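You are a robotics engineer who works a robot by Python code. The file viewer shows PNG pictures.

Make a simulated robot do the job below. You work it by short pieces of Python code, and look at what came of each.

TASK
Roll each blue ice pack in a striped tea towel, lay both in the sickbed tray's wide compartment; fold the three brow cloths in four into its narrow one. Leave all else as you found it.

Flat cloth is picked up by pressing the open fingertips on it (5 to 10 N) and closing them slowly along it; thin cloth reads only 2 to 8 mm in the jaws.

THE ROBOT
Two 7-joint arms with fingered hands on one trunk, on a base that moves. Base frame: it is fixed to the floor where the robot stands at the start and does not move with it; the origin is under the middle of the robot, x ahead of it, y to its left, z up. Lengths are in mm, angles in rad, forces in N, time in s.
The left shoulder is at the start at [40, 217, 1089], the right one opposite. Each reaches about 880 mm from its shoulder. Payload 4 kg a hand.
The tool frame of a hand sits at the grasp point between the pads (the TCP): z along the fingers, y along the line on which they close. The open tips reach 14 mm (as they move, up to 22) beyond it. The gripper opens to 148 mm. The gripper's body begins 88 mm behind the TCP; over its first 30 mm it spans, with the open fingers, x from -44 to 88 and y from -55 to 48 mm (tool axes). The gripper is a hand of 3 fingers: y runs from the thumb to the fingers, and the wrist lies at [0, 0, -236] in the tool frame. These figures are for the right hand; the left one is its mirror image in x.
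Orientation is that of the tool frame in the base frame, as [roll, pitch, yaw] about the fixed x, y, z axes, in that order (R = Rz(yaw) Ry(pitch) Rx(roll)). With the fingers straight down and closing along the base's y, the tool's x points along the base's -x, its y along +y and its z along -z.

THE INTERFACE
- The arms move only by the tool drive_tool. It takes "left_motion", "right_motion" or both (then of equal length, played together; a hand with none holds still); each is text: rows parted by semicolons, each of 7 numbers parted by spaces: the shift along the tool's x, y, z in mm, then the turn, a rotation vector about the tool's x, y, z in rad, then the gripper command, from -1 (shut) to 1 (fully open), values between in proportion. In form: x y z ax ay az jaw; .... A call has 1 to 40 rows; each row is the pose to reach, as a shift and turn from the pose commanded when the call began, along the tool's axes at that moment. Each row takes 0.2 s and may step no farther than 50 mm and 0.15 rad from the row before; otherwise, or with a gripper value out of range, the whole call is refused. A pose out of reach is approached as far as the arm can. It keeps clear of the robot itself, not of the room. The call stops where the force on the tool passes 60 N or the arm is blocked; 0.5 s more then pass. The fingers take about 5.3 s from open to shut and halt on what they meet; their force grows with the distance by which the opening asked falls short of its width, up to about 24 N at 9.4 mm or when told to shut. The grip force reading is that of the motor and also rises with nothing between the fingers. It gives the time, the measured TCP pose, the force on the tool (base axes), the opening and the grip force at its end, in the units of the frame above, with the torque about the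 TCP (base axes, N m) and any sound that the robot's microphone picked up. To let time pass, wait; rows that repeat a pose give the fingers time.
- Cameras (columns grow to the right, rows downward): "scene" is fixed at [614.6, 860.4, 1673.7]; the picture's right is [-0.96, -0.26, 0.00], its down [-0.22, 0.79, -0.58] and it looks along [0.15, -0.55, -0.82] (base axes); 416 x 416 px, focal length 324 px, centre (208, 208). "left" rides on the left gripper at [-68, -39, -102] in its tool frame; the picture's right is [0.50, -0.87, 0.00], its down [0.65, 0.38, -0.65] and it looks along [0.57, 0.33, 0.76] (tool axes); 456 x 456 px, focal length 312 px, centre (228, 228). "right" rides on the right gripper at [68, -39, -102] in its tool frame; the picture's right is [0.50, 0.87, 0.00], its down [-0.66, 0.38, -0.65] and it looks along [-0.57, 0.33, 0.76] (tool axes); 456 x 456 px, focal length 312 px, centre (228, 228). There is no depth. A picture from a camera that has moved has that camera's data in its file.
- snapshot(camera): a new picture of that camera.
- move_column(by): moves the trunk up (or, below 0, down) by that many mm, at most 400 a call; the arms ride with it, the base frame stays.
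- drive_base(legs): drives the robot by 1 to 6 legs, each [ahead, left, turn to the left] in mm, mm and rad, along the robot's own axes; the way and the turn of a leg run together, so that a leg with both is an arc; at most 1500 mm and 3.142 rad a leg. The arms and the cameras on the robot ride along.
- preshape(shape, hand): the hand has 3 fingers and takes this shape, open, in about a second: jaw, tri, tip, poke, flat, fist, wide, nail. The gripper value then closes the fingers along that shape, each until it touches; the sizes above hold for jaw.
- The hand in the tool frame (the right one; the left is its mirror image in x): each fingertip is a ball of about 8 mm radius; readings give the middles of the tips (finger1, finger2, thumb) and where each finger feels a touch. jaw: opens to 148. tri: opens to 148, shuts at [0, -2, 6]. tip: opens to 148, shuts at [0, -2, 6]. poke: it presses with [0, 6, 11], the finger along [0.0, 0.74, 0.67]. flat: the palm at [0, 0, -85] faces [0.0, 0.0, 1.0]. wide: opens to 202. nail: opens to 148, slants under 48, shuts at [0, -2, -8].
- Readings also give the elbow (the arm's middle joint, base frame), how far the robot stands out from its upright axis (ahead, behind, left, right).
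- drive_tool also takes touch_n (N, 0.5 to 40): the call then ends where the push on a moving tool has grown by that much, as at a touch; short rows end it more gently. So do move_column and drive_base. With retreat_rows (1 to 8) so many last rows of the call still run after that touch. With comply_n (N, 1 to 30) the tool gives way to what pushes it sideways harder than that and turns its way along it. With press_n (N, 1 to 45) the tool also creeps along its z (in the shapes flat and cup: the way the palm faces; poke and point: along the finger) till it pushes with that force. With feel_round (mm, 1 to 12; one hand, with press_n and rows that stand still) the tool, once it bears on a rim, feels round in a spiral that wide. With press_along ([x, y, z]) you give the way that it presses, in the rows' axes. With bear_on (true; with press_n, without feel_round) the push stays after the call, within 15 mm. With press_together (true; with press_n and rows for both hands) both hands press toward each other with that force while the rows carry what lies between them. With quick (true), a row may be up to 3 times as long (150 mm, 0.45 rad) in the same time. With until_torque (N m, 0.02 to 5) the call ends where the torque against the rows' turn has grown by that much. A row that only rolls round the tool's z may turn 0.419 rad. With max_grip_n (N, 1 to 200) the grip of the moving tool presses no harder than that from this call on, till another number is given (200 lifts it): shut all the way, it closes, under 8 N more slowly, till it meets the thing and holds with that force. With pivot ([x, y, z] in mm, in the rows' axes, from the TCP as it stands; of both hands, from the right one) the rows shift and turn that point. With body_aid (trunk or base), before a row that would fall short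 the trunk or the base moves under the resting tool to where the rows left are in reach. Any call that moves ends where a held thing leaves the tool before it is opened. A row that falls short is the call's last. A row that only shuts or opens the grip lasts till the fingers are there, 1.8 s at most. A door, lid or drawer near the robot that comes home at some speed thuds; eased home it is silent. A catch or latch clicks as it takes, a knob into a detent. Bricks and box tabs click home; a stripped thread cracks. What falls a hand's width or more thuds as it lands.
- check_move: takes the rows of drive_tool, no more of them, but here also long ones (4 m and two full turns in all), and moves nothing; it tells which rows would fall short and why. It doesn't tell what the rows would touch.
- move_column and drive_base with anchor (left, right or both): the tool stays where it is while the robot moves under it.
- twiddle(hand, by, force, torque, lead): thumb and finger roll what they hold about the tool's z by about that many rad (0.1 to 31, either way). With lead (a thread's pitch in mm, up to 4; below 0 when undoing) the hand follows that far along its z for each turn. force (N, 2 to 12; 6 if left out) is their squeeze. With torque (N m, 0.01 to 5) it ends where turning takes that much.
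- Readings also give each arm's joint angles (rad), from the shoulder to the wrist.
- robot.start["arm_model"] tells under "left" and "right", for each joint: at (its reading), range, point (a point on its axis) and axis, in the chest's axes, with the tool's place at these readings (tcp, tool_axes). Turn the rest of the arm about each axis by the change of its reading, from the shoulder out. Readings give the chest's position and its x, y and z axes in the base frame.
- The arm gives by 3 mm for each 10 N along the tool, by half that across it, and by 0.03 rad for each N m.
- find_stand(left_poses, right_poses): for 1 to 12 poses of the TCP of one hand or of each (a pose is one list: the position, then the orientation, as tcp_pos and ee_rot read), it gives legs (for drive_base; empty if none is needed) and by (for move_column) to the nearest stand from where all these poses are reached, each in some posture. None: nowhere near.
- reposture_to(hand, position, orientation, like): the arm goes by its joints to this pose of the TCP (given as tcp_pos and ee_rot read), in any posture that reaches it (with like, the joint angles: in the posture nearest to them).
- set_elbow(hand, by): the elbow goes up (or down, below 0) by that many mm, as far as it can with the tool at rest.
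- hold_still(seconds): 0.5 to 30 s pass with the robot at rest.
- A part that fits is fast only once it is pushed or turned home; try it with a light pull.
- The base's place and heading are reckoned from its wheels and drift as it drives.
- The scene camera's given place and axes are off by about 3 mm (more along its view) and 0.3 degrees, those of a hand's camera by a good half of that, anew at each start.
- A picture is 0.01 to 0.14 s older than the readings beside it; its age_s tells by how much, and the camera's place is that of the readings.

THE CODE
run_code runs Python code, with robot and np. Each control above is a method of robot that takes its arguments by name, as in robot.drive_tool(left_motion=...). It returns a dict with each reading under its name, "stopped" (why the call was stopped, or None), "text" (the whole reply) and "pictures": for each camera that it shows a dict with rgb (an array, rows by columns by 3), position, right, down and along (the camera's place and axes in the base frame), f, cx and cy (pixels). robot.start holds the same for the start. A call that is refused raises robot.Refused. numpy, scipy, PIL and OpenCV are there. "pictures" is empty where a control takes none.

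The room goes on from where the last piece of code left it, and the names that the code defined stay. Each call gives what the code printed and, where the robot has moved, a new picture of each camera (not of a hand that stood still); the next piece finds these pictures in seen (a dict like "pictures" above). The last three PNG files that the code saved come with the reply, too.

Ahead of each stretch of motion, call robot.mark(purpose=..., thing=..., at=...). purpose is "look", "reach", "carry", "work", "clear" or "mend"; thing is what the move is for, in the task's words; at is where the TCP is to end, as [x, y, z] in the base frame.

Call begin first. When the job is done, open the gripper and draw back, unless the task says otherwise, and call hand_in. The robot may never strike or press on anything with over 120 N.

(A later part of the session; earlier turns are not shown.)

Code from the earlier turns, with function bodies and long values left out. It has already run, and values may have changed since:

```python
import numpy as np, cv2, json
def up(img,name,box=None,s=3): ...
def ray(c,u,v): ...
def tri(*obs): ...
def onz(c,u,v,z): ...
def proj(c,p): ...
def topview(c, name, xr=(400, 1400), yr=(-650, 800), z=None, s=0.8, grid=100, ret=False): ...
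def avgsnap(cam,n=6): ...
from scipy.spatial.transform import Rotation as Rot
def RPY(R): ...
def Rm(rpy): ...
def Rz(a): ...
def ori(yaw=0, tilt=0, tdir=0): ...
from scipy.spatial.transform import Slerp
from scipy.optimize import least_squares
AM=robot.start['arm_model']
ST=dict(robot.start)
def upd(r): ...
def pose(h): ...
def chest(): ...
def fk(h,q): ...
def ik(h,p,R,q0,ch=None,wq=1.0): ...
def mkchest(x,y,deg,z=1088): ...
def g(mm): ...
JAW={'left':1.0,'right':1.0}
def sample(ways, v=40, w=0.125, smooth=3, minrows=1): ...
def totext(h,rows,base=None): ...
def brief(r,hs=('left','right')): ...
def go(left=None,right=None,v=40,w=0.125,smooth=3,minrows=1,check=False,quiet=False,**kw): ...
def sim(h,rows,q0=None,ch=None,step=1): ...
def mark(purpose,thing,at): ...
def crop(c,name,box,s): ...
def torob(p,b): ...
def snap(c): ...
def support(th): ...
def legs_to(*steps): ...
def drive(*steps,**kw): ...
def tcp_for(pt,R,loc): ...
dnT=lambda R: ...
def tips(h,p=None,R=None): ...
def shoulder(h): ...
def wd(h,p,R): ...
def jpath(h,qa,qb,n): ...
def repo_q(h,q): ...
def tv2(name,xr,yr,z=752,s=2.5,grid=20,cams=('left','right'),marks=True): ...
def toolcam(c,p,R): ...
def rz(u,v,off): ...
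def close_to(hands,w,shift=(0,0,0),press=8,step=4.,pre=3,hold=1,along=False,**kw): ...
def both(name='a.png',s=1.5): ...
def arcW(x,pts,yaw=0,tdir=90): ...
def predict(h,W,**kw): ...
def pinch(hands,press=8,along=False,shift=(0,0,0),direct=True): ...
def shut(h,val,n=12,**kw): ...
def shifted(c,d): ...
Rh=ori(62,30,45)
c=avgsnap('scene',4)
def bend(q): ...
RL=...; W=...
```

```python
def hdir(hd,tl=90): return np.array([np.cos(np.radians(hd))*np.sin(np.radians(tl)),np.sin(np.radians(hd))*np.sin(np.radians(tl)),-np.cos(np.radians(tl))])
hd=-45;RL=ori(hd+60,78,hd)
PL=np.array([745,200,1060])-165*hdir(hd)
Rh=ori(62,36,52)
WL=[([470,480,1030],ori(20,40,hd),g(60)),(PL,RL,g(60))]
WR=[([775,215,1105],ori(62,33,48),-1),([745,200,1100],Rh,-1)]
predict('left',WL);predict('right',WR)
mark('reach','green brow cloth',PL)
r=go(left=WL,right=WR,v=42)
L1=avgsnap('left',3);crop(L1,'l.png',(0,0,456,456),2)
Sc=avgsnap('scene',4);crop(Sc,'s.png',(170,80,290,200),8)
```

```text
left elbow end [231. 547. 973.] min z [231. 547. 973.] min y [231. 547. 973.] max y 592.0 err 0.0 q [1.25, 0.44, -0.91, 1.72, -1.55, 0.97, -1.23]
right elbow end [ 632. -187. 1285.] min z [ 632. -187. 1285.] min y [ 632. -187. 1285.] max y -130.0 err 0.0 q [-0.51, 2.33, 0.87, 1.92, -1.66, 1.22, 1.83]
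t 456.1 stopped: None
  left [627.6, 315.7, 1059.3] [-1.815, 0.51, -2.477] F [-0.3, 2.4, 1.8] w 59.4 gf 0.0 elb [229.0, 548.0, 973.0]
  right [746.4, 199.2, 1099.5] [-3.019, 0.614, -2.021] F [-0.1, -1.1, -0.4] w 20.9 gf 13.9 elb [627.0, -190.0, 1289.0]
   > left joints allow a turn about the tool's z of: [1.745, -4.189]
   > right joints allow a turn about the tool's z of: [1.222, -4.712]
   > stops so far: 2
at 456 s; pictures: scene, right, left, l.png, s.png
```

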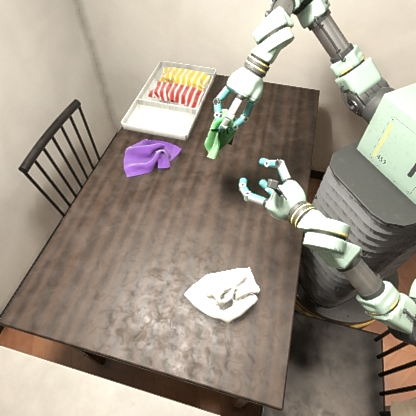

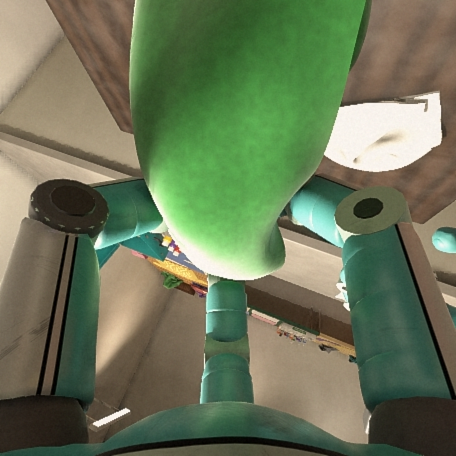

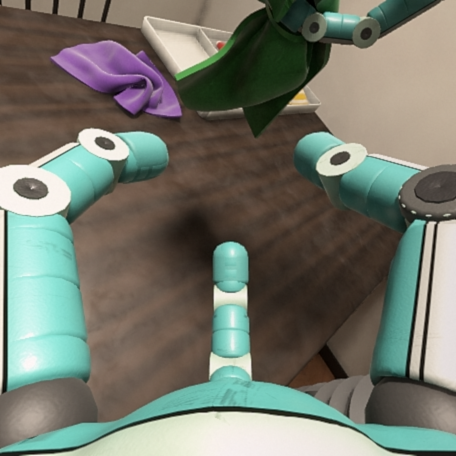

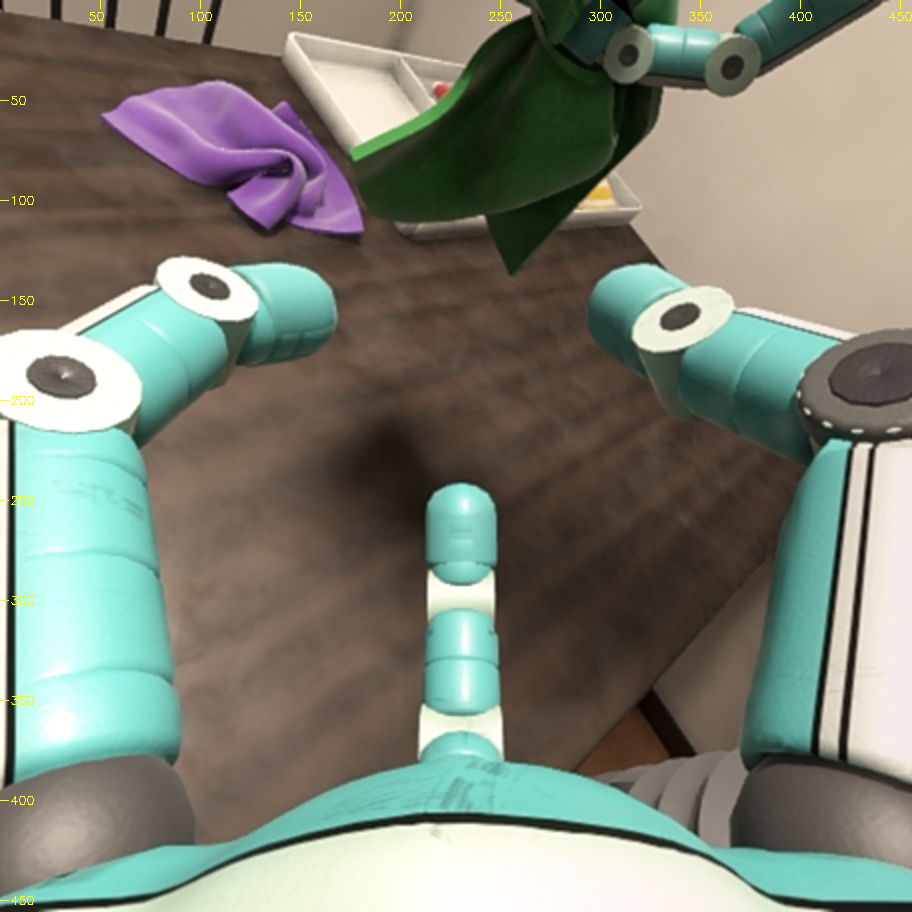

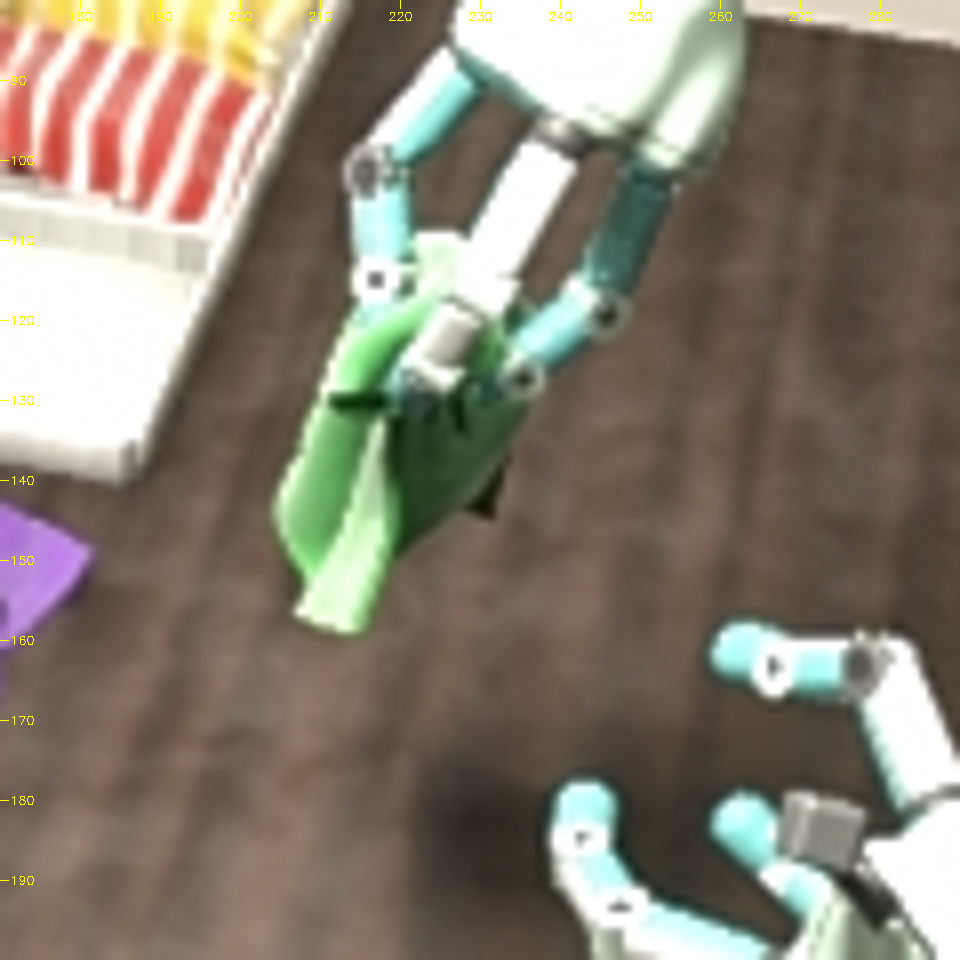

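```python
T=tips('left');print(T,[np.round(proj(Sc,t),1) for t in T])
print(ST['robot x, y, heading'])
im=L1['rgb'].astype(float);im=(255*(im/255)**0.55).astype(np.uint8)
crop(dict(L1,rgb=im),'l.png',(160,0,350,150),6)
print(pose('right'),tips('right'),[np.round(proj(Sc,t),1) for t in tips('right')],[np.round(proj(L1,t),1) for t in tips('right')])
```

```text
[[ 658.9  338.5 1058.3]
 [ 614.5  303.2 1026.1]
 [ 623.4  293.7 1090.1]] [array([246.6, 180.8]), array([264.9, 182.2]), array([265.7, 161.8])]
[180.4, 36.0, 0.721]
(array([ 746.4,  199.2, 1099.5]), array([[-0.35566897, -0.86294329,  0.35892683],
       [-0.73590801,  0.49531689,  0.46162818],
       [-0.57614146, -0.09995031, -0.81121573]])) [[ 738.2  196.7 1092. ]
 [ 747.4  212.8 1103.2]
 [ 761.7  193.4 1097.7]] [array([229.1, 127.1]), array([224.5, 127.1]), array([221., 123.])] [array([285.5,   6.8]), array([273.5, -26.9]), array([273.6, -24. ])]
at 456 s; pictures: l.png
```

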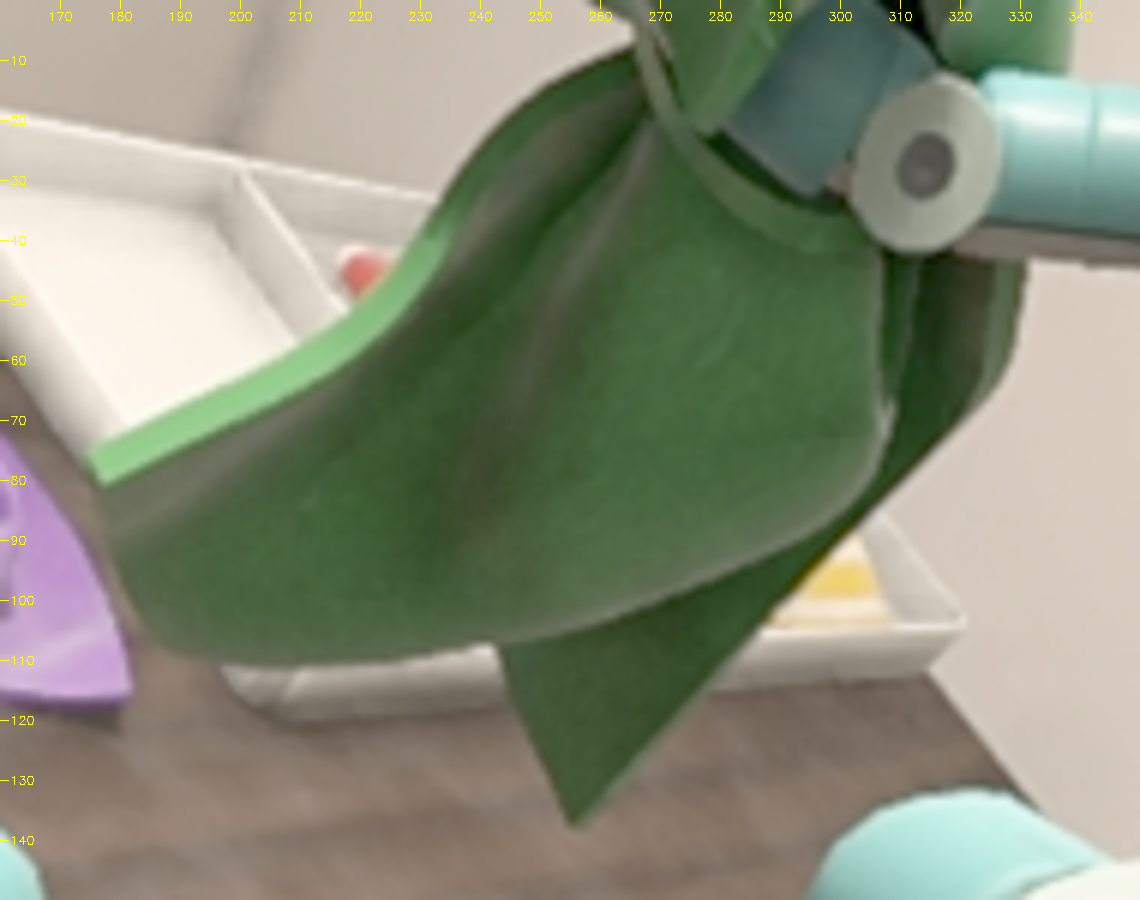

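```python
SH=np.array([-8.,-1,0])
Ss=shifted(Sc,SH)
print([np.round(proj(Ss,t),1) for t in T])
print('K1a',tri((L1,175.5,78),(Ss,215,159)),'K1b',tri((L1,175.5,78),(Ss,207,157)))
print('K2',tri((L1,256,137.5),(Ss,232,145)))
for z in (1040,1020,1000,980,960): print(z,onz(L1,256,137.5,z).round(),np.round(proj(Ss,onz(L1,256,137.5,z)),1),'|',onz(L1,175.5,78,z).round(),np.round(proj(Ss,onz(L1,175.5,78,z)),1))
print('edge',tri((L1,232,40),(Ss,217,137)))
print('belly',tri((L1,195,110),(Ss,207,157)),tri((L1,305,75),(Ss,235,132)))
```

```text
[array([243.3, 180.4]), array([261.8, 181.8]), array([262.4, 161.5])]
K1a (array([ 753.3,  247.9, 1019.4]), [2.2, 2.2]) K1b (array([782.9, 220.5, 994.7]), [4.4, 4.4])
K2 (array([727.7, 134.6, 972.7]), [1.8, 1.8])
1040 [ 676.  237. 1040.] [244.1 155.6] | [ 729.  270. 1040.] [222.3 160.6]
1020 [ 691.  206. 1020.] [240.4 151.8] | [ 754.  245. 1020.] [215.4 157.5]
1000 [ 707.  175. 1000.] [237.  148.4] | [ 779.  220. 1000.] [209.  154.6]
980 [722. 143. 980.] [233.8 145.1] | [804. 195. 980.] [203.1 151.9]
960 [737. 112. 960.] [230.8 142.1] | [829. 170. 960.] [197.6 149.4]
edge (array([ 762.7,  197.7, 1050. ]), [0.8, 0.8])
belly (array([795.3, 167.6, 944. ]), [8.8, 8.8]) (array([ 712.9,  172.1, 1062.3]), [5.2, 5.2])
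at 456 s; pictures: none, as the robot has not moved
```

```python
hd=-50;RL=ori(hd+82,84,hd);G=np.array([765,230,1021.])
P=G-62*hdir(hd,84)
W=[(P,RL,g(54))];predict('left',W+[(G,RL,g(54))])
mark('reach','green brow cloth',G)
r=go(left=W,v=30)
def gam(c,e=0.6): return dict(c,rgb=(255*(c['rgb'].astype(float)/255)**e).astype(np.uint8))
L2=avgsnap('left',3);crop(gam(L2),'l.png',(60,0,400,300),3)
Sc=avgsnap('scene',4);crop(Sc,'s.png',(180,90,280,190),9)
print(np.round(proj(L2,[753,246,1020])),np.round(proj(L2,G)))
```

```text
left elbow end [352. 440. 954.] min z [330. 464. 951.] min y [352. 440. 954.] max y 542.0 err 0.0 q [1.23, -0.0, -0.93, 1.17, -1.45, 0.96, -1.28]
t 458.4 stopped: None
  left [725.5, 277.4, 1027.4] [-1.675, 0.14, -2.459] F [-0.5, 2.3, 2.2] w 54.8 gf 0.0 elb [313.0, 481.0, 950.0]
   > left joints allow a turn about the tool's z of: [1.745, -5.76]
   > stops so far: 2
[222. 162.] [228. 143.]
at 458 s; pictures: scene, left, l.png, s.png
```

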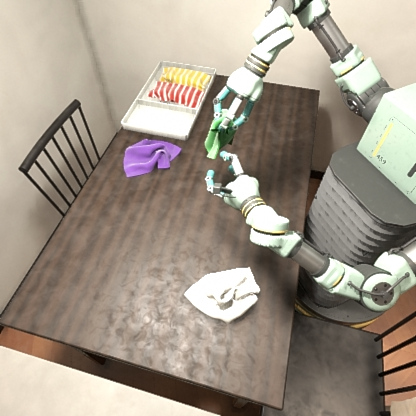

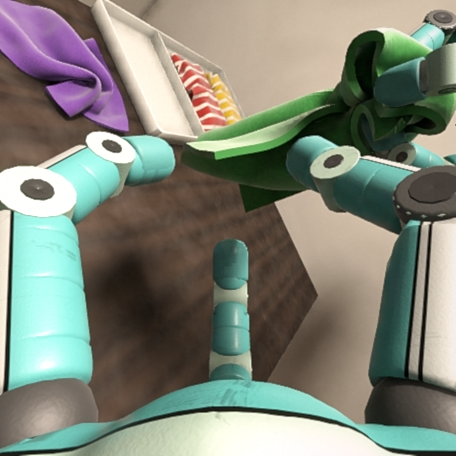

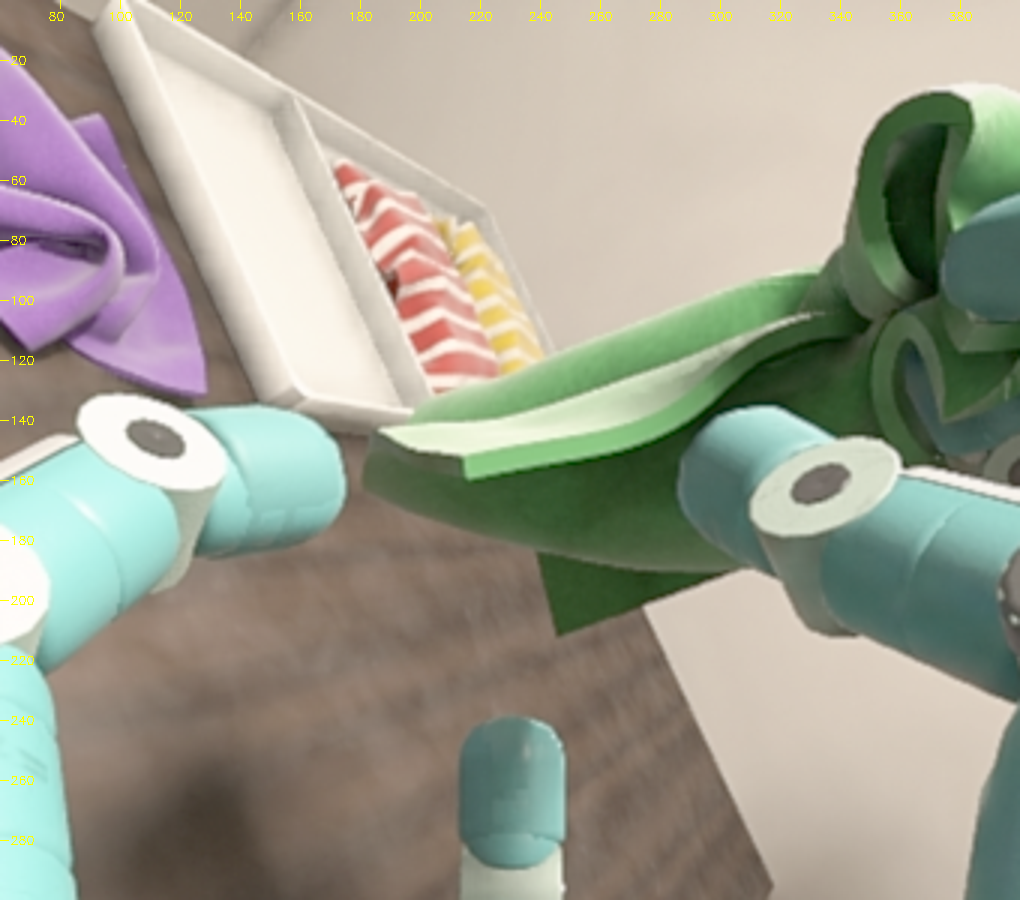

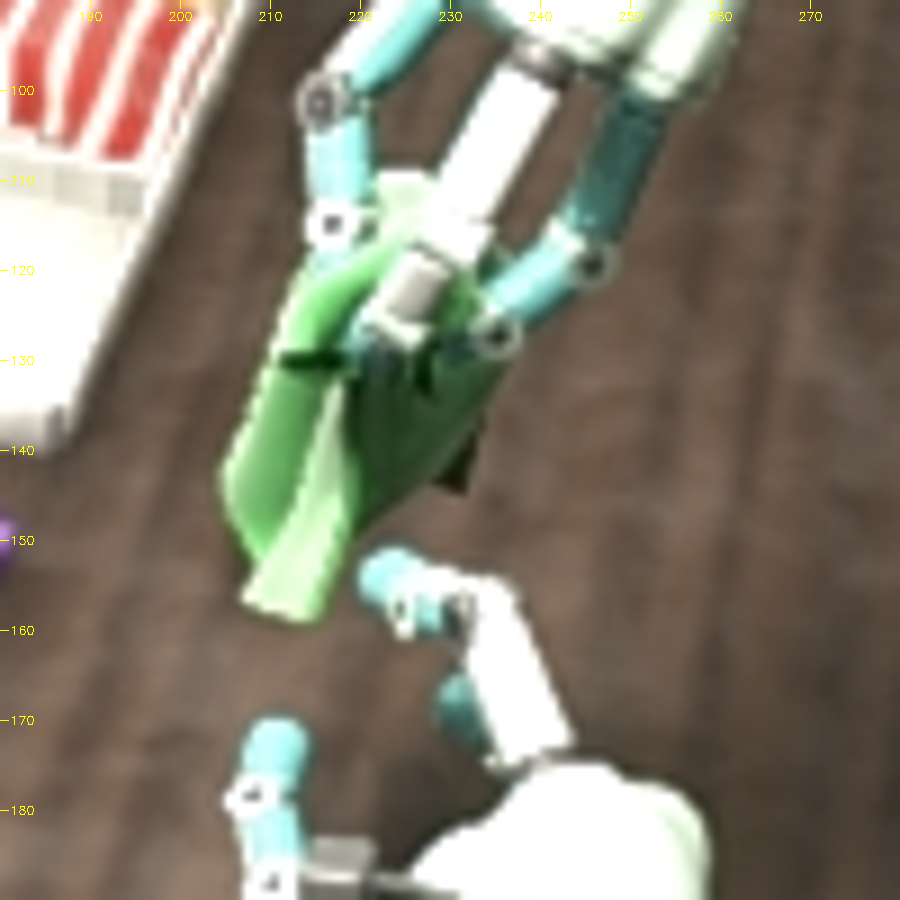

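```python
Ss=shifted(Sc,SH)
K=tri((L1,176.5,78),(L2,215,155.5),(Ss,215,159));print(K,tri((L1,176.5,78),(L2,215,155.5)))
E1=tri((L2,187,142),(Ss,207,157));print('fold end',E1)
E2=tri((L1,218,56),(L2,270,145));print('rim',E2)
print('K2',tri((L1,256,137.5),(L2,246,211)))
p,R=pose('left')
for q in (K[0],E1[0],E2[0]): print((R.T@(q-p)).round(1))
print(ST['left_fingertips'])
```

```text
(array([ 755.4,  246. , 1017.9]), [3.0, 2.3, 2.7]) (array([ 760.8,  237.4, 1014.1]), [0.3, 0.3])
fold end (array([782.7, 224.9, 994. ]), [1.0, 1.0])
rim (array([ 756.4,  211.4, 1038. ]), [1.2, 1.2])
K2 (array([737.3, 111.8, 959.8]), [0.0, 0.0])
[-2.   5.3 44. ]
[-6.5 26.5 80. ]
[ 16.  -20.2  69. ]
[[-30.4, 17.5, 6.9], [30.1, 17.4, 6.3], [0.1, -34.6, 6.3]]
at 458 s; pictures: none, as the robot has not moved
```

```python
p,R=pose('left');G=p+R@np.array([2.7,4,63])
mark('reach','green brow cloth',G)
r=go(left=[(G,R,g(50))],v=20,smooth=2)
r=shut('left',-1,n=8,max_grip_n=14)
L3=avgsnap('left',2);crop(gam(L3),'l.png',(60,0,400,300),3)
```

```text
t 459.9 stopped: None
  left [764.2, 229.6, 1017.1] [-1.675, 0.14, -2.459] F [-0.6, 2.1, 1.8] w 50.2 gf 0.1 elb [348.0, 444.0, 953.0]
   > left joints allow a turn about the tool's z of: [1.571, -5.585]
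   > stops so far: 2
t 463.6 stopped: None
  left [764.1, 229.4, 1017.1] [-1.675, 0.14, -2.459] F [-0.8, 2.0, 2.1] w 14.7 gf 13.5 elb [348.0, 443.0, 953.0]
   > left joints allow a turn about the tool's z of: [1.571, -5.585]
   > stops so far: 2
[[-7.7, 2.1, 2.7], [8.1, 3.5, 2.7], [-0.2, -11.7, 4.1]]
at 464 s; pictures: scene, left, l.png
```

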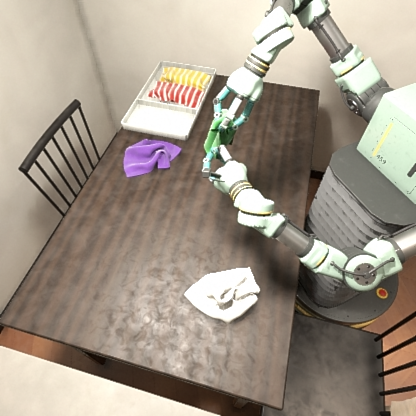

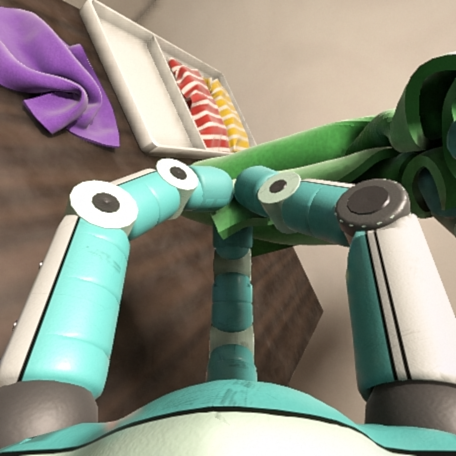

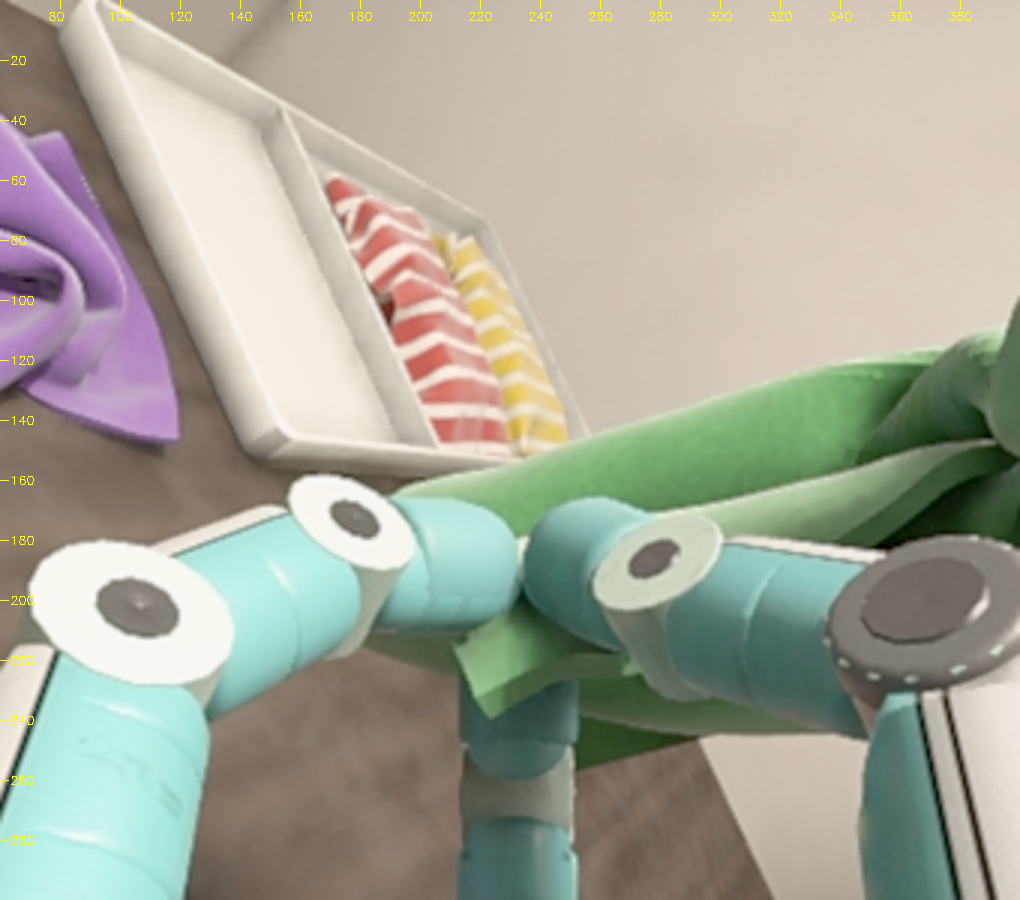

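```python
pR,RR=pose('right');pL,RL=pose('left')
def rows_for(h,W,p0=None,R0=None,n=6):
    p,R=pose(h) if p0 is None else (p0,R0);out=[]
    for q,Q,*_ in W:
        q=np.array(q,float);m=max(2,int(max(np.linalg.norm(q-p)/30,Rot.from_matrix(Q@R.T).magnitude()/0.12)))
        sl=Slerp([0,1],Rot.from_matrix([R,Q]))
        out+=[(p+(q-p)*s,sl(s).as_matrix()) for s in np.linspace(0,1,m+1)[1:]];p,R=q,Q
    return out
def simq(h,rows,q0=None,ch=None,every=3):
    q=np.array(ST[h+'_joint angles']) if q0 is None else q0
    for i,(p,R,*_) in enumerate(rows):
        q,e,pts=ik(h,p,R,q,ch)
        if every and (i%every==0 or i==len(rows)-1): print(np.round(p).tolist(),'err %.1f'%e,q.round(2).tolist(),'elbow',pts[3].round().tolist())
    return q
for d in (0,60,120,-60,180):
    print('delta',d)
    W=[(pR-60*RR[:,2],RR),([800,40,1080],ori(62+(75+d-62)*.5,60,70)),([760,0,960],ori(75+d,85,75))]
    q=simq('right',rows_for('right',W),every=6)
```

```text
delta 0
[736.0, 185.0, 1124.0] err 0.0 [-0.43, 2.33, 0.86, 1.91, -1.6, 1.27, 1.78] elbow [621.0, -201.0, 1295.0]
[800.0, 40.0, 1080.0] err 0.0 [-0.26, 1.51, 0.82, 2.02, -1.68, 1.24, 1.22] elbow [614.0, -361.0, 1053.0]
[760.0, 0.0, 960.0] err 0.0 [-0.33, 0.8, 0.84, 2.13, -1.55, 1.12, 0.61] elbow [498.0, -346.0, 828.0]
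delta 60
[736.0, 185.0, 1124.0] err 0.0 [-0.43, 2.33, 0.86, 1.91, -1.6, 1.27, 1.78] elbow [621.0, -201.0, 1295.0]
[800.0, 40.0, 1080.0] err 0.0 [-0.23, 1.51, 0.79, 2.02, -1.68, 1.24, 0.7] elbow [615.0, -360.0, 1052.0]
[760.0, 0.0, 960.0] err 0.0 [-0.33, 0.8, 0.84, 2.13, -1.55, 1.12, -0.43] elbow [498.0, -345.0, 827.0]
delta 120
[736.0, 185.0, 1124.0] err 0.0 [-0.43, 2.33, 0.86, 1.91, -1.6, 1.27, 1.78] elbow [621.0, -201.0, 1295.0]
[767.0, 98.0, 1110.0] err 0.0 [-0.24, 1.88, 0.75, 2.12, -1.78, 1.19, 1.09] elbow [624.0, -322.0, 1179.0]
[791.0, 31.0, 1053.0] err 0.0 [-0.22, 1.32, 0.81, 2.13, -1.8, 1.22, -0.06] elbow [599.0, -365.0, 987.0]
[764.0, 4.0, 973.0] err 0.0 [-0.33, 0.86, 0.85, 2.16, -1.62, 1.09, -1.23] elbow [510.0, -352.0, 843.0]
[760.0, 0.0, 960.0] err 0.0 [-0.33, 0.8, 0.84, 2.13, -1.55, 1.12, -1.48] elbow [498.0, -345.0, 827.0]
delta -60
[736.0, 185.0, 1124.0] err 0.0 [-0.43, 2.33, 0.86, 1.91, -1.6, 1.27, 1.78] elbow [621.0, -201.0, 1295.0]
[800.0, 40.0, 1080.0] err 0.0 [-0.28, 1.51, 0.83, 2.02, -1.68, 1.23, 1.75] elbow [614.0, -361.0, 1053.0]
[760.0, 0.0, 960.0] err 0.0 [-0.34, 0.81, 0.84, 2.13, -1.54, 1.11, 1.66] elbow [497.0, -347.0, 829.0]
delta 180
[736.0, 185.0, 1124.0] err 0.0 [-0.43, 2.33, 0.86, 1.91, -1.6, 1.27, 1.78] elbow [621.0, -201.0, 1295.0]
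[754.0, 121.0, 1122.0] err 0.0 [-0.26, 2.04, 0.76, 2.11, -1.78, 1.2, 1.2] elbow [619.0, -292.0, 1230.0]
[788.0, 60.0, 1090.0] err 0.0 [-0.14, 1.61, 0.68, 2.1, -1.77, 1.2, 0.1] elbow [619.0, -354.0, 1088.0]
[788.0, 28.0, 1043.0] err 0.0 [-0.21, 1.24, 0.81, 2.19, -1.87, 1.22, -0.81] elbow [590.0, -364.0, 959.0]
[769.0, 9.0, 988.0] err 0.0 [-0.33, 0.92, 0.86, 2.21, -1.71, 1.07, -1.87] elbow [522.0, -359.0, 861.0]
[760.0, 0.0, 960.0] err 0.0 [-0.33, 0.81, 0.84, 2.13, -1.55, 1.11, -2.53] elbow [498.0, -346.0, 829.0]
at 464 s; pictures: none, as the robot has not moved
```

```python
RLh=ori(30,28,-25)
WL=[(pL+[0,4,0],RL,-1),([765,225,1075],ori(31,55,-40),-1),([770,185,1125],RLh,-1)]
WR=[(pR-55*RR[:,2]+[0,-10,0],RR,g(70)),([760,95,1130],ori(55,50,65),g(60)),([800,20,1085],ori(50,62,70),g(54))]
predict('left',WL);predict('right',WR)
mark('clear','green brow cloth',[800,20,1085])
txt='; '.join('0 0 0 0 0 0 %.3f'%g(w) for w in (25,40,55,70,70))
r=upd(robot.drive_tool(right_motion=txt));JAW['right']=g(70);brief(r,['right','left'])
crop(gam(snap('left')),'l.png',(0,0,456,456),1.5);crop(snap('scene'),'s.png',(170,80,290,200),6)
```

```text
left elbow end [ 392.  292. 1231.] min z [351. 444. 959.] min y [ 392.  292. 1231.] max y 456.0 err 18.0 q [2.11, -0.37, -1.57, 0.59, -1.53, 1.6, -1.2]
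right elbow end [ 609. -364. 1028.] min z [ 609. -364. 1028.] min y [ 609. -364. 1028.] max y -193.0 err 0.0 q [-0.22, 1.44, 0.86, 2.01, -1.7, 1.32, 1.47]
t 467.0 stopped: None
  right [745.2, 199.0, 1100.0] [-3.019, 0.614, -2.021] F [-0.4, -1.3, -0.2] w 69.3 gf 0.1 elb [626.0, -190.0, 1289.0]
  left [764.0, 229.4, 1017.1] [-1.675, 0.14, -2.459] F [-0.7, 2.2, 2.0] w 14.5 gf 14.3 elb [348.0, 443.0, 953.0]
   > right joints allow a turn about the tool's z of: [1.222, -4.712]
   > stops so far: 2
at 467 s; pictures: scene, right, l.png, s.png
```

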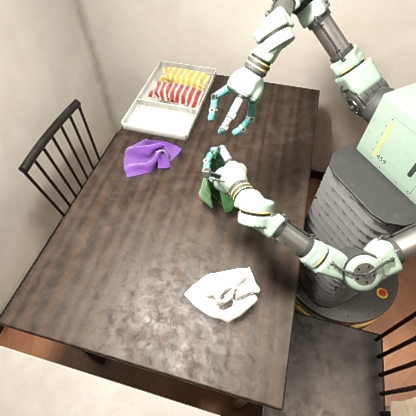

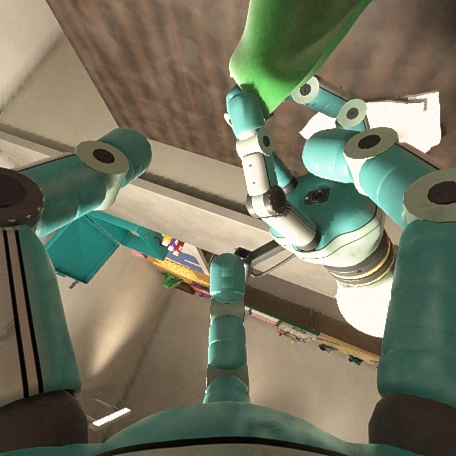

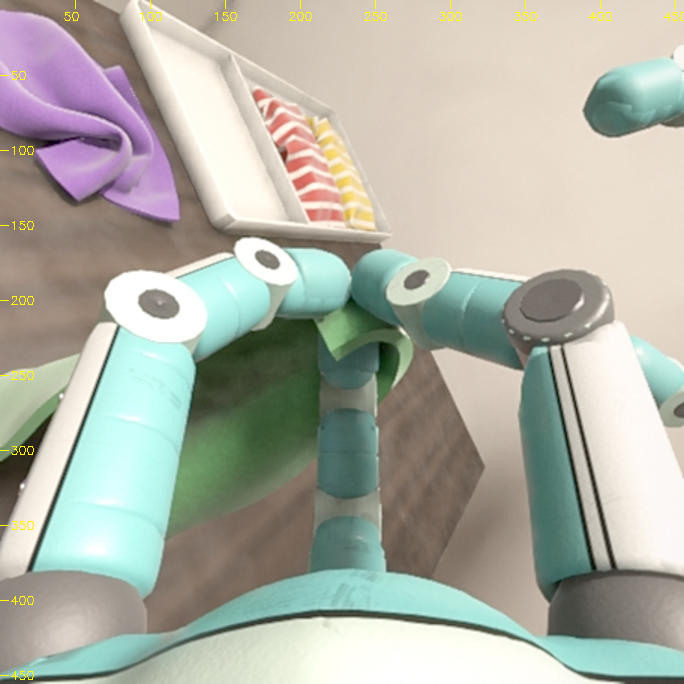

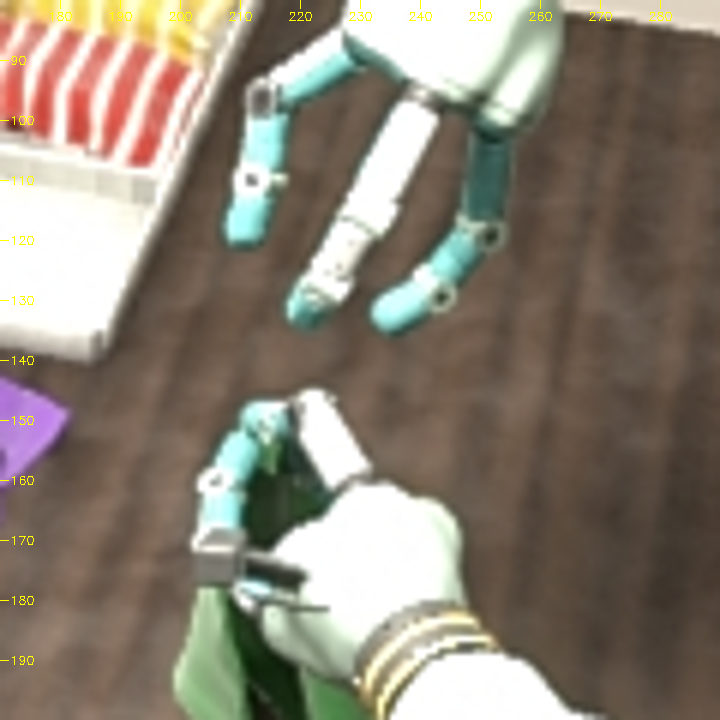

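```python
mark('reach','green brow cloth',[760,-66,1100])
r=drive((np.radians(14),),anchor='left')
print(ST['left_joint angles'],ST['right_joint angles'],shoulder('left'),shoulder('right'))
pR,RR=pose('right');pL,RL=pose('left')
WL=[([770,215,1080],ori(31,55,-40),-1),([780,175,1125],RLh,-1)]
predict('left',WL)
```

```text
at 180.4 36.1 0.244 clear of table 44
t 471.5 stopped: None
  left [763.3, 229.1, 1017.2] [-1.679, 0.14, -2.461] F [0.8, 2.4, 1.2] w 14.5 gf 13.9 elb [384.0, 528.0, 931.0]
  right [755.0, -75.4, 1100.2] [-3.019, 0.614, -2.498] F [-0.9, -1.1, 0.1] w 69.3 gf 0.1 elb [471.0, -368.0, 1289.0]
   > stops so far: 2
[181.6, 41.2, 0.239] [187.0, 41.5, 1059.7]
[1.058, 0.665, -0.806, 1.747, -1.637, 0.728, -0.759] [-0.482, 2.332, 0.846, 1.929, -1.641, 1.215, 1.831] [ 170.50352  258.3911  1060.99489] [ 274.59788 -162.11686 1060.00825]
left elbow end [ 475.  379. 1225.] min z [388. 527. 939.] min y [ 475.  379. 1225.] max y 530.0 err 0.0 q [2.03, 0.2, -1.46, 1.12, -1.94, 1.77, -0.85]
at 472 s; pictures: scene, right
```

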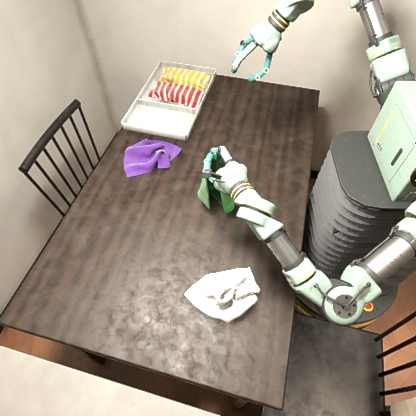

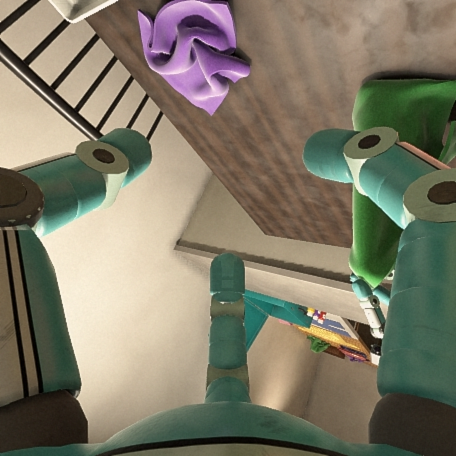

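```python
hd=62;RRl=ori(hd+120,80,hd);PRl=np.array([780,160,960])-175*hdir(hd)
qa=np.array(ST['right_joint angles'])
for q0 in ([1.0,1.0,-1.0,2.1,-1.6,1.2,-1.0],[0.6,1.1,-0.4,2.1,-1.6,1.2,-1.0],[1.3,1.0,-1.2,2.1,-1.6,1.2,-1.0]):
    qb,e,pts=ik('right',PRl,RRl,np.array(q0));print(qb.round(2),e,pts[3].round(),pts[5].round())
    J=jpath('right',qa,qb,8);print([j[0].round().tolist() for j in J])
print(PRl)
```

```text
[ 0.48  0.98 -0.38  2.32 -2.21  0.76 -0.59] 0.011825419115655834 [ 465. -420.  883.] [ 589. -199. 1001.]
[[763.0, -150.0, 1094.0], [765.0, -203.0, 1072.0], [762.0, -230.0, 1038.0], [758.0, -229.0, 1001.0], [753.0, -200.0, 968.0], [744.0, -147.0, 948.0], [728.0, -75.0, 944.0], [698.0, 5.0, 960.0]]
[ 0.41  0.84 -0.21  2.32 -2.21  0.95 -0.75] 0.008180650230098315 [ 461. -391.  843.] [ 589. -199. 1001.]
[[760.0, -152.0, 1094.0], [760.0, -205.0, 1069.0], [755.0, -232.0, 1034.0], [750.0, -231.0, 995.0], [745.0, -201.0, 962.0], [738.0, -147.0, 942.0], [724.0, -75.0, 940.0], [698.0, 5.0, 960.0]]
[ 0.56  1.06 -0.52  2.32 -2.24  0.63 -0.45] 0.016160676977812736 [ 469. -435.  912.] [ 589. -199. 1001.]
[[765.0, -151.0, 1096.0], [769.0, -204.0, 1075.0], [767.0, -233.0, 1042.0], [763.0, -232.0, 1006.0], [758.0, -203.0, 973.0], [749.0, -149.0, 952.0], [731.0, -76.0, 947.0], [698.0, 5.0, 960.0]]
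[697.84247651   5.48417125 960.        ]
at 472 s; pictures: none, as the robot has not moved
```

```python
cp,cR=chest();ch=(cp+[0,0,90],cR);up9=np.array([0,0,90.])
for hd,tl in ((70,75),(80,75)):
    RRl=ori(hd+120,tl,hd);PRl=np.array([780,160,935])-170*hdir(hd,tl)
    W=[([770,-110,1090],ori(115,58,55)),(PRl,RRl)]
    q=simq('right',rows_for('right',W,pR+up9,RR),ch=ch,every=4)
    W2=[([760,130,915],ori(205,85,85)),([740,-20,1020],ori(210,45,70)),([660,-10,800],ori(210,30,60))]
    q=simq('right',rows_for('right',W2,PRl,RRl),q0=q,ch=ch,every=5);print()
q=simq('left',rows_for('left',[([780,175,1125],RLh)],pL+up9,RL),ch=ch)
```

```text
[756.0, -79.0, 1181.0] err 0.0 [-0.5, 2.29, 0.84, 1.97, -1.69, 1.15, 1.78] elbow [475.0, -380.0, 1367.0]
[762.0, -91.0, 1145.0] err 0.0 [-0.55, 2.09, 0.79, 2.1, -1.83, 0.89, 1.44] elbow [468.0, -430.0, 1309.0]
[767.0, -104.0, 1108.0] err 0.0 [-0.66, 1.92, 0.77, 2.08, -1.66, 0.64, 0.77] elbow [458.0, -463.0, 1251.0]
[761.0, -87.0, 1068.0] err 0.0 [-0.88, 1.86, 0.83, 2.08, -1.48, 0.39, 0.14] elbow [463.0, -470.0, 1214.0]
[742.0, -41.0, 1023.0] err 0.2 [-1.12, 1.91, 0.85, 2.12, -2.0, 0.03, 0.27] elbow [490.0, -455.0, 1194.0]
[724.0, 6.0, 979.0] err 0.0 [-1.12, 2.17, 0.53, 2.06, -1.51, -0.51, -0.41] elbow [547.0, -397.0, 1221.0]
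[733.0, 37.0, 963.0] err 0.0 [-1.12, 2.45, 0.3, 1.95, -1.34, -0.92, -0.24] elbow [592.0, -316.0, 1248.0]
[753.0, 80.0, 950.0] err 17.2 [-1.12, 2.54, 0.4, 1.8, -1.67, -0.74, -0.05] elbow [602.0, -286.0, 1258.0]
[729.0, -19.0, 989.0] err 0.0 [-0.71, 2.52, 0.23, 2.03, -2.57, -0.2, 0.52] elbow [536.0, -311.0, 1360.0]
[671.0, -11.0, 831.0] err 5.0 [-1.12, 2.51, 0.44, 2.17, -2.83, 0.4, 0.34] elbow [600.0, -293.0, 1256.0]
[660.0, -10.0, 800.0] err 28.5 [-1.12, 2.54, 0.4, 2.18, -2.83, 0.41, 0.35] elbow [602.0, -286.0, 1258.0]

[756.0, -79.0, 1181.0] err 0.0 [-0.5, 2.29, 0.84, 1.97, -1.69, 1.15, 1.78] elbow [475.0, -380.0, 1367.0]
[762.0, -91.0, 1145.0] err 0.0 [-0.55, 2.09, 0.79, 2.1, -1.83, 0.89, 1.44] elbow [468.0, -430.0, 1309.0]
[767.0, -104.0, 1108.0] err 0.0 [-0.66, 1.92, 0.77, 2.08, -1.66, 0.64, 0.77] elbow [458.0, -463.0, 1251.0]
[766.0, -88.0, 1068.0] err 0.0 [-0.95, 1.85, 0.91, 2.03, -1.3, 0.41, -0.07] elbow [466.0, -470.0, 1206.0]
[759.0, -45.0, 1023.0] err 0.0 [-1.12, 1.96, 0.81, 1.96, 0.12, 0.26, -1.98] elbow [501.0, -446.0, 1199.0]
[751.0, -2.0, 979.0] err 21.3 [-1.12, 2.19, 0.59, 1.8, 0.49, 0.62, -2.97] elbow [551.0, -390.0, 1225.0]
[754.0, 31.0, 963.0] err 48.1 [-1.12, 2.28, 0.58, 1.78, 0.55, 0.63, -2.97] elbow [568.0, -365.0, 1235.0]
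[753.0, 80.0, 950.0] err 48.9 [-1.12, 2.44, 0.6, 1.76, 0.61, 0.52, -2.97] elbow [592.0, -314.0, 1253.0]
[729.0, -19.0, 989.0] err 0.0 [-0.71, 2.52, 0.24, 2.03, 0.47, 0.2, -2.72] elbow [536.0, -311.0, 1360.0]
[671.0, -11.0, 831.0] err 0.3 [-1.12, 2.54, 0.41, 2.17, 0.37, -0.4, -2.45] elbow [602.0, -285.0, 1258.0]
[660.0, -10.0, 800.0] err 27.3 [-1.12, 2.54, 0.37, 2.2, 0.36, -0.42, -2.45] elbow [602.0, -286.0, 1257.0]

[765.0, 222.0, 1109.0] err 0.0 [1.17, 0.67, -0.89, 1.74, -1.76, 0.82, -0.65] elbow [397.0, 528.0, 1051.0]
[772.0, 202.0, 1116.0] err 0.0 [1.51, 0.58, -1.14, 1.68, -1.98, 1.19, -0.51] elbow [440.0, 507.0, 1144.0]
[778.0, 182.0, 1123.0] err 0.0 [1.79, 0.37, -1.38, 1.46, -2.03, 1.53, -0.6] elbow [477.0, 441.0, 1234.0]
[780.0, 175.0, 1125.0] err 0.0 [1.87, 0.28, -1.46, 1.35, -2.02, 1.64, -0.66] elbow [486.0, 409.0, 1259.0]
at 472 s; pictures: none, as the robot has not moved
```

```python
def ik_elbow(h,p,R,q0,ez,ch=None):
    cp,cR=ch if ch else chest();pl=cR.T@(np.array(p)-cp);Rl=cR.T@R;rg=np.array(AM[h]['range'])
    def f(q):
        a,b,pts=fk(h,q);return np.r_[a-pl,300*Rot.from_matrix(b@Rl.T).as_rotvec(),0.3*((cR@pts[3]+cp)[2]-ez),0.05*(q-q0)]
    s=least_squares(f,np.array(q0,float),bounds=(rg[:,0]+.03,rg[:,1]-.03));a,b,pts=fk(h,s.x)
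    return s.x,float(np.linalg.norm(s.fun[:6])),(cR@pts.T).T+cp
def devi(h,qa,qb):
    J=np.array([j[0] for j in jpath(h,qa,qb,20)]);a=pose(h)[0];b=J[-1];u=(b-a)/np.linalg.norm(b-a)
    t=np.clip((J-a)@u,0,np.linalg.norm(b-a));return np.linalg.norm(J-a-t[:,None]*u,axis=1).max().round(),(min(a[2],b[2])-J[:,2].min()).round(),J[:,0].max().round()
for hd,tl,dist in ((62,70,200),(70,70,200),(70,70,230),(75,60,210)):
  for ez in (930,1000):
    RRl=ori(hd+120,tl,hd);PRl=np.array([780,160,960])-dist*hdir(hd)+[0,0,20]
    qb,e,pts=ik_elbow('right',PRl,RRl,np.array([0.7,1.1,-0.6,2.2,-2.0,0.9,-0.6]),ez)
    print(hd,tl,dist,PRl.round(),qb.round(2),round(e,1),pts[3].round(),devi('right',qa,qb))
```

```text
62 70 200 [686. -17. 980.] [ 0.65  1.08 -0.39  2.36 -2.13  1.01 -0.58] 0.0 [ 479. -437.  930.] (np.float64(175.0), np.float64(10.0), np.float64(756.0))
62 70 200 [686. -17. 980.] [ 0.97  1.26 -0.86  2.36 -2.11  0.7  -0.36] 0.0 [ 475. -463. 1000.] (np.float64(184.0), np.float64(4.0), np.float64(760.0))
70 70 200 [712. -28. 980.] [ 0.68  1.06 -0.38  2.14 -1.78  1.02 -1.01] 0.0 [ 486. -432.  930.] (np.float64(178.0), np.float64(6.0), np.float64(756.0))
70 70 200 [712. -28. 980.] [ 1.    1.24 -0.86  2.14 -1.56  0.69 -0.96] 0.0 [ 480. -460. 1000.] (np.float64(182.0), np.float64(2.0), np.float64(757.0))
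70 70 230 [701. -56. 980.] [ 0.55  1.11 -0.23  2.16 -1.7   1.04 -1.09] 0.0 [ 462. -449.  930.] (np.float64(162.0), np.float64(3.0), np.float64(754.0))
70 70 230 [701. -56. 980.] [ 0.83  1.31 -0.69  2.16 -1.45  0.72 -1.09] 0.0 [ 454. -476. 1000.] (np.float64(164.0), np.float64(0.0), np.float64(755.0))
75 60 210 [726. -43. 980.] [ 0.82  0.95 -0.34  1.99 -1.87  1.47 -1.25] 0.0 [ 519. -402.  930.] (np.float64(208.0), np.float64(8.0), np.float64(756.0))
75 60 210 [726. -43. 980.] [ 1.08  1.16 -0.8   1.99 -1.58  1.1  -1.19] 0.0 [ 505. -441. 1000.] (np.float64(204.0), np.float64(3.0), np.float64(756.0))
at 472 s; pictures: none, as the robot has not moved
```

```python
hd,tl=70,70;RRl=ori(hd+120,tl,hd);PRl=np.array([706,-42,980.])
qb,e,pts=ik_elbow('right',PRl,RRl,np.array([0.7,1.1,-0.6,2.2,-2.0,0.9,-0.6]),975)
mark('reach','green brow cloth',PRl)
ok=repo_q('right',qb)
if ok:
    mark('carry','green brow cloth',[780,175,1120])
    r=go(left=[([770,215,1075],ori(31,55,-40),-1),([780,175,1120],RLh,-1)],v=35)
    R1=avgsnap('right',3);crop(gam(R1,.7),'r.png',(0,0,456,456),2)
    Sc=avgsnap('scene',4);crop(Sc,'s.png',(160,80,280,200),8)
```

```text
t 475.7 stopped: None
  right [705.7, -40.9, 980.5] [-1.97, -0.487, -0.152] F [-0.2, -2.0, 2.6] w 69.5 gf 0.0 elb [464.0, -466.0, 995.0]
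   > stops so far: 2
[0.859, 1.269, -0.7, 2.162, -1.532, 0.737, -1.019]
t 478.6 stopped: None
  left [780.3, 174.7, 1120.4] [-2.73, 0.269, -2.559] F [0.4, 1.5, -0.6] w 12.8 gf 14.4 elb [472.0, 384.0, 1226.0]
   > left joints allow a turn about the tool's z of: [2.094, -4.189]
   > stops so far: 2
at 479 s; pictures: scene, right, left, r.png, s.png
```

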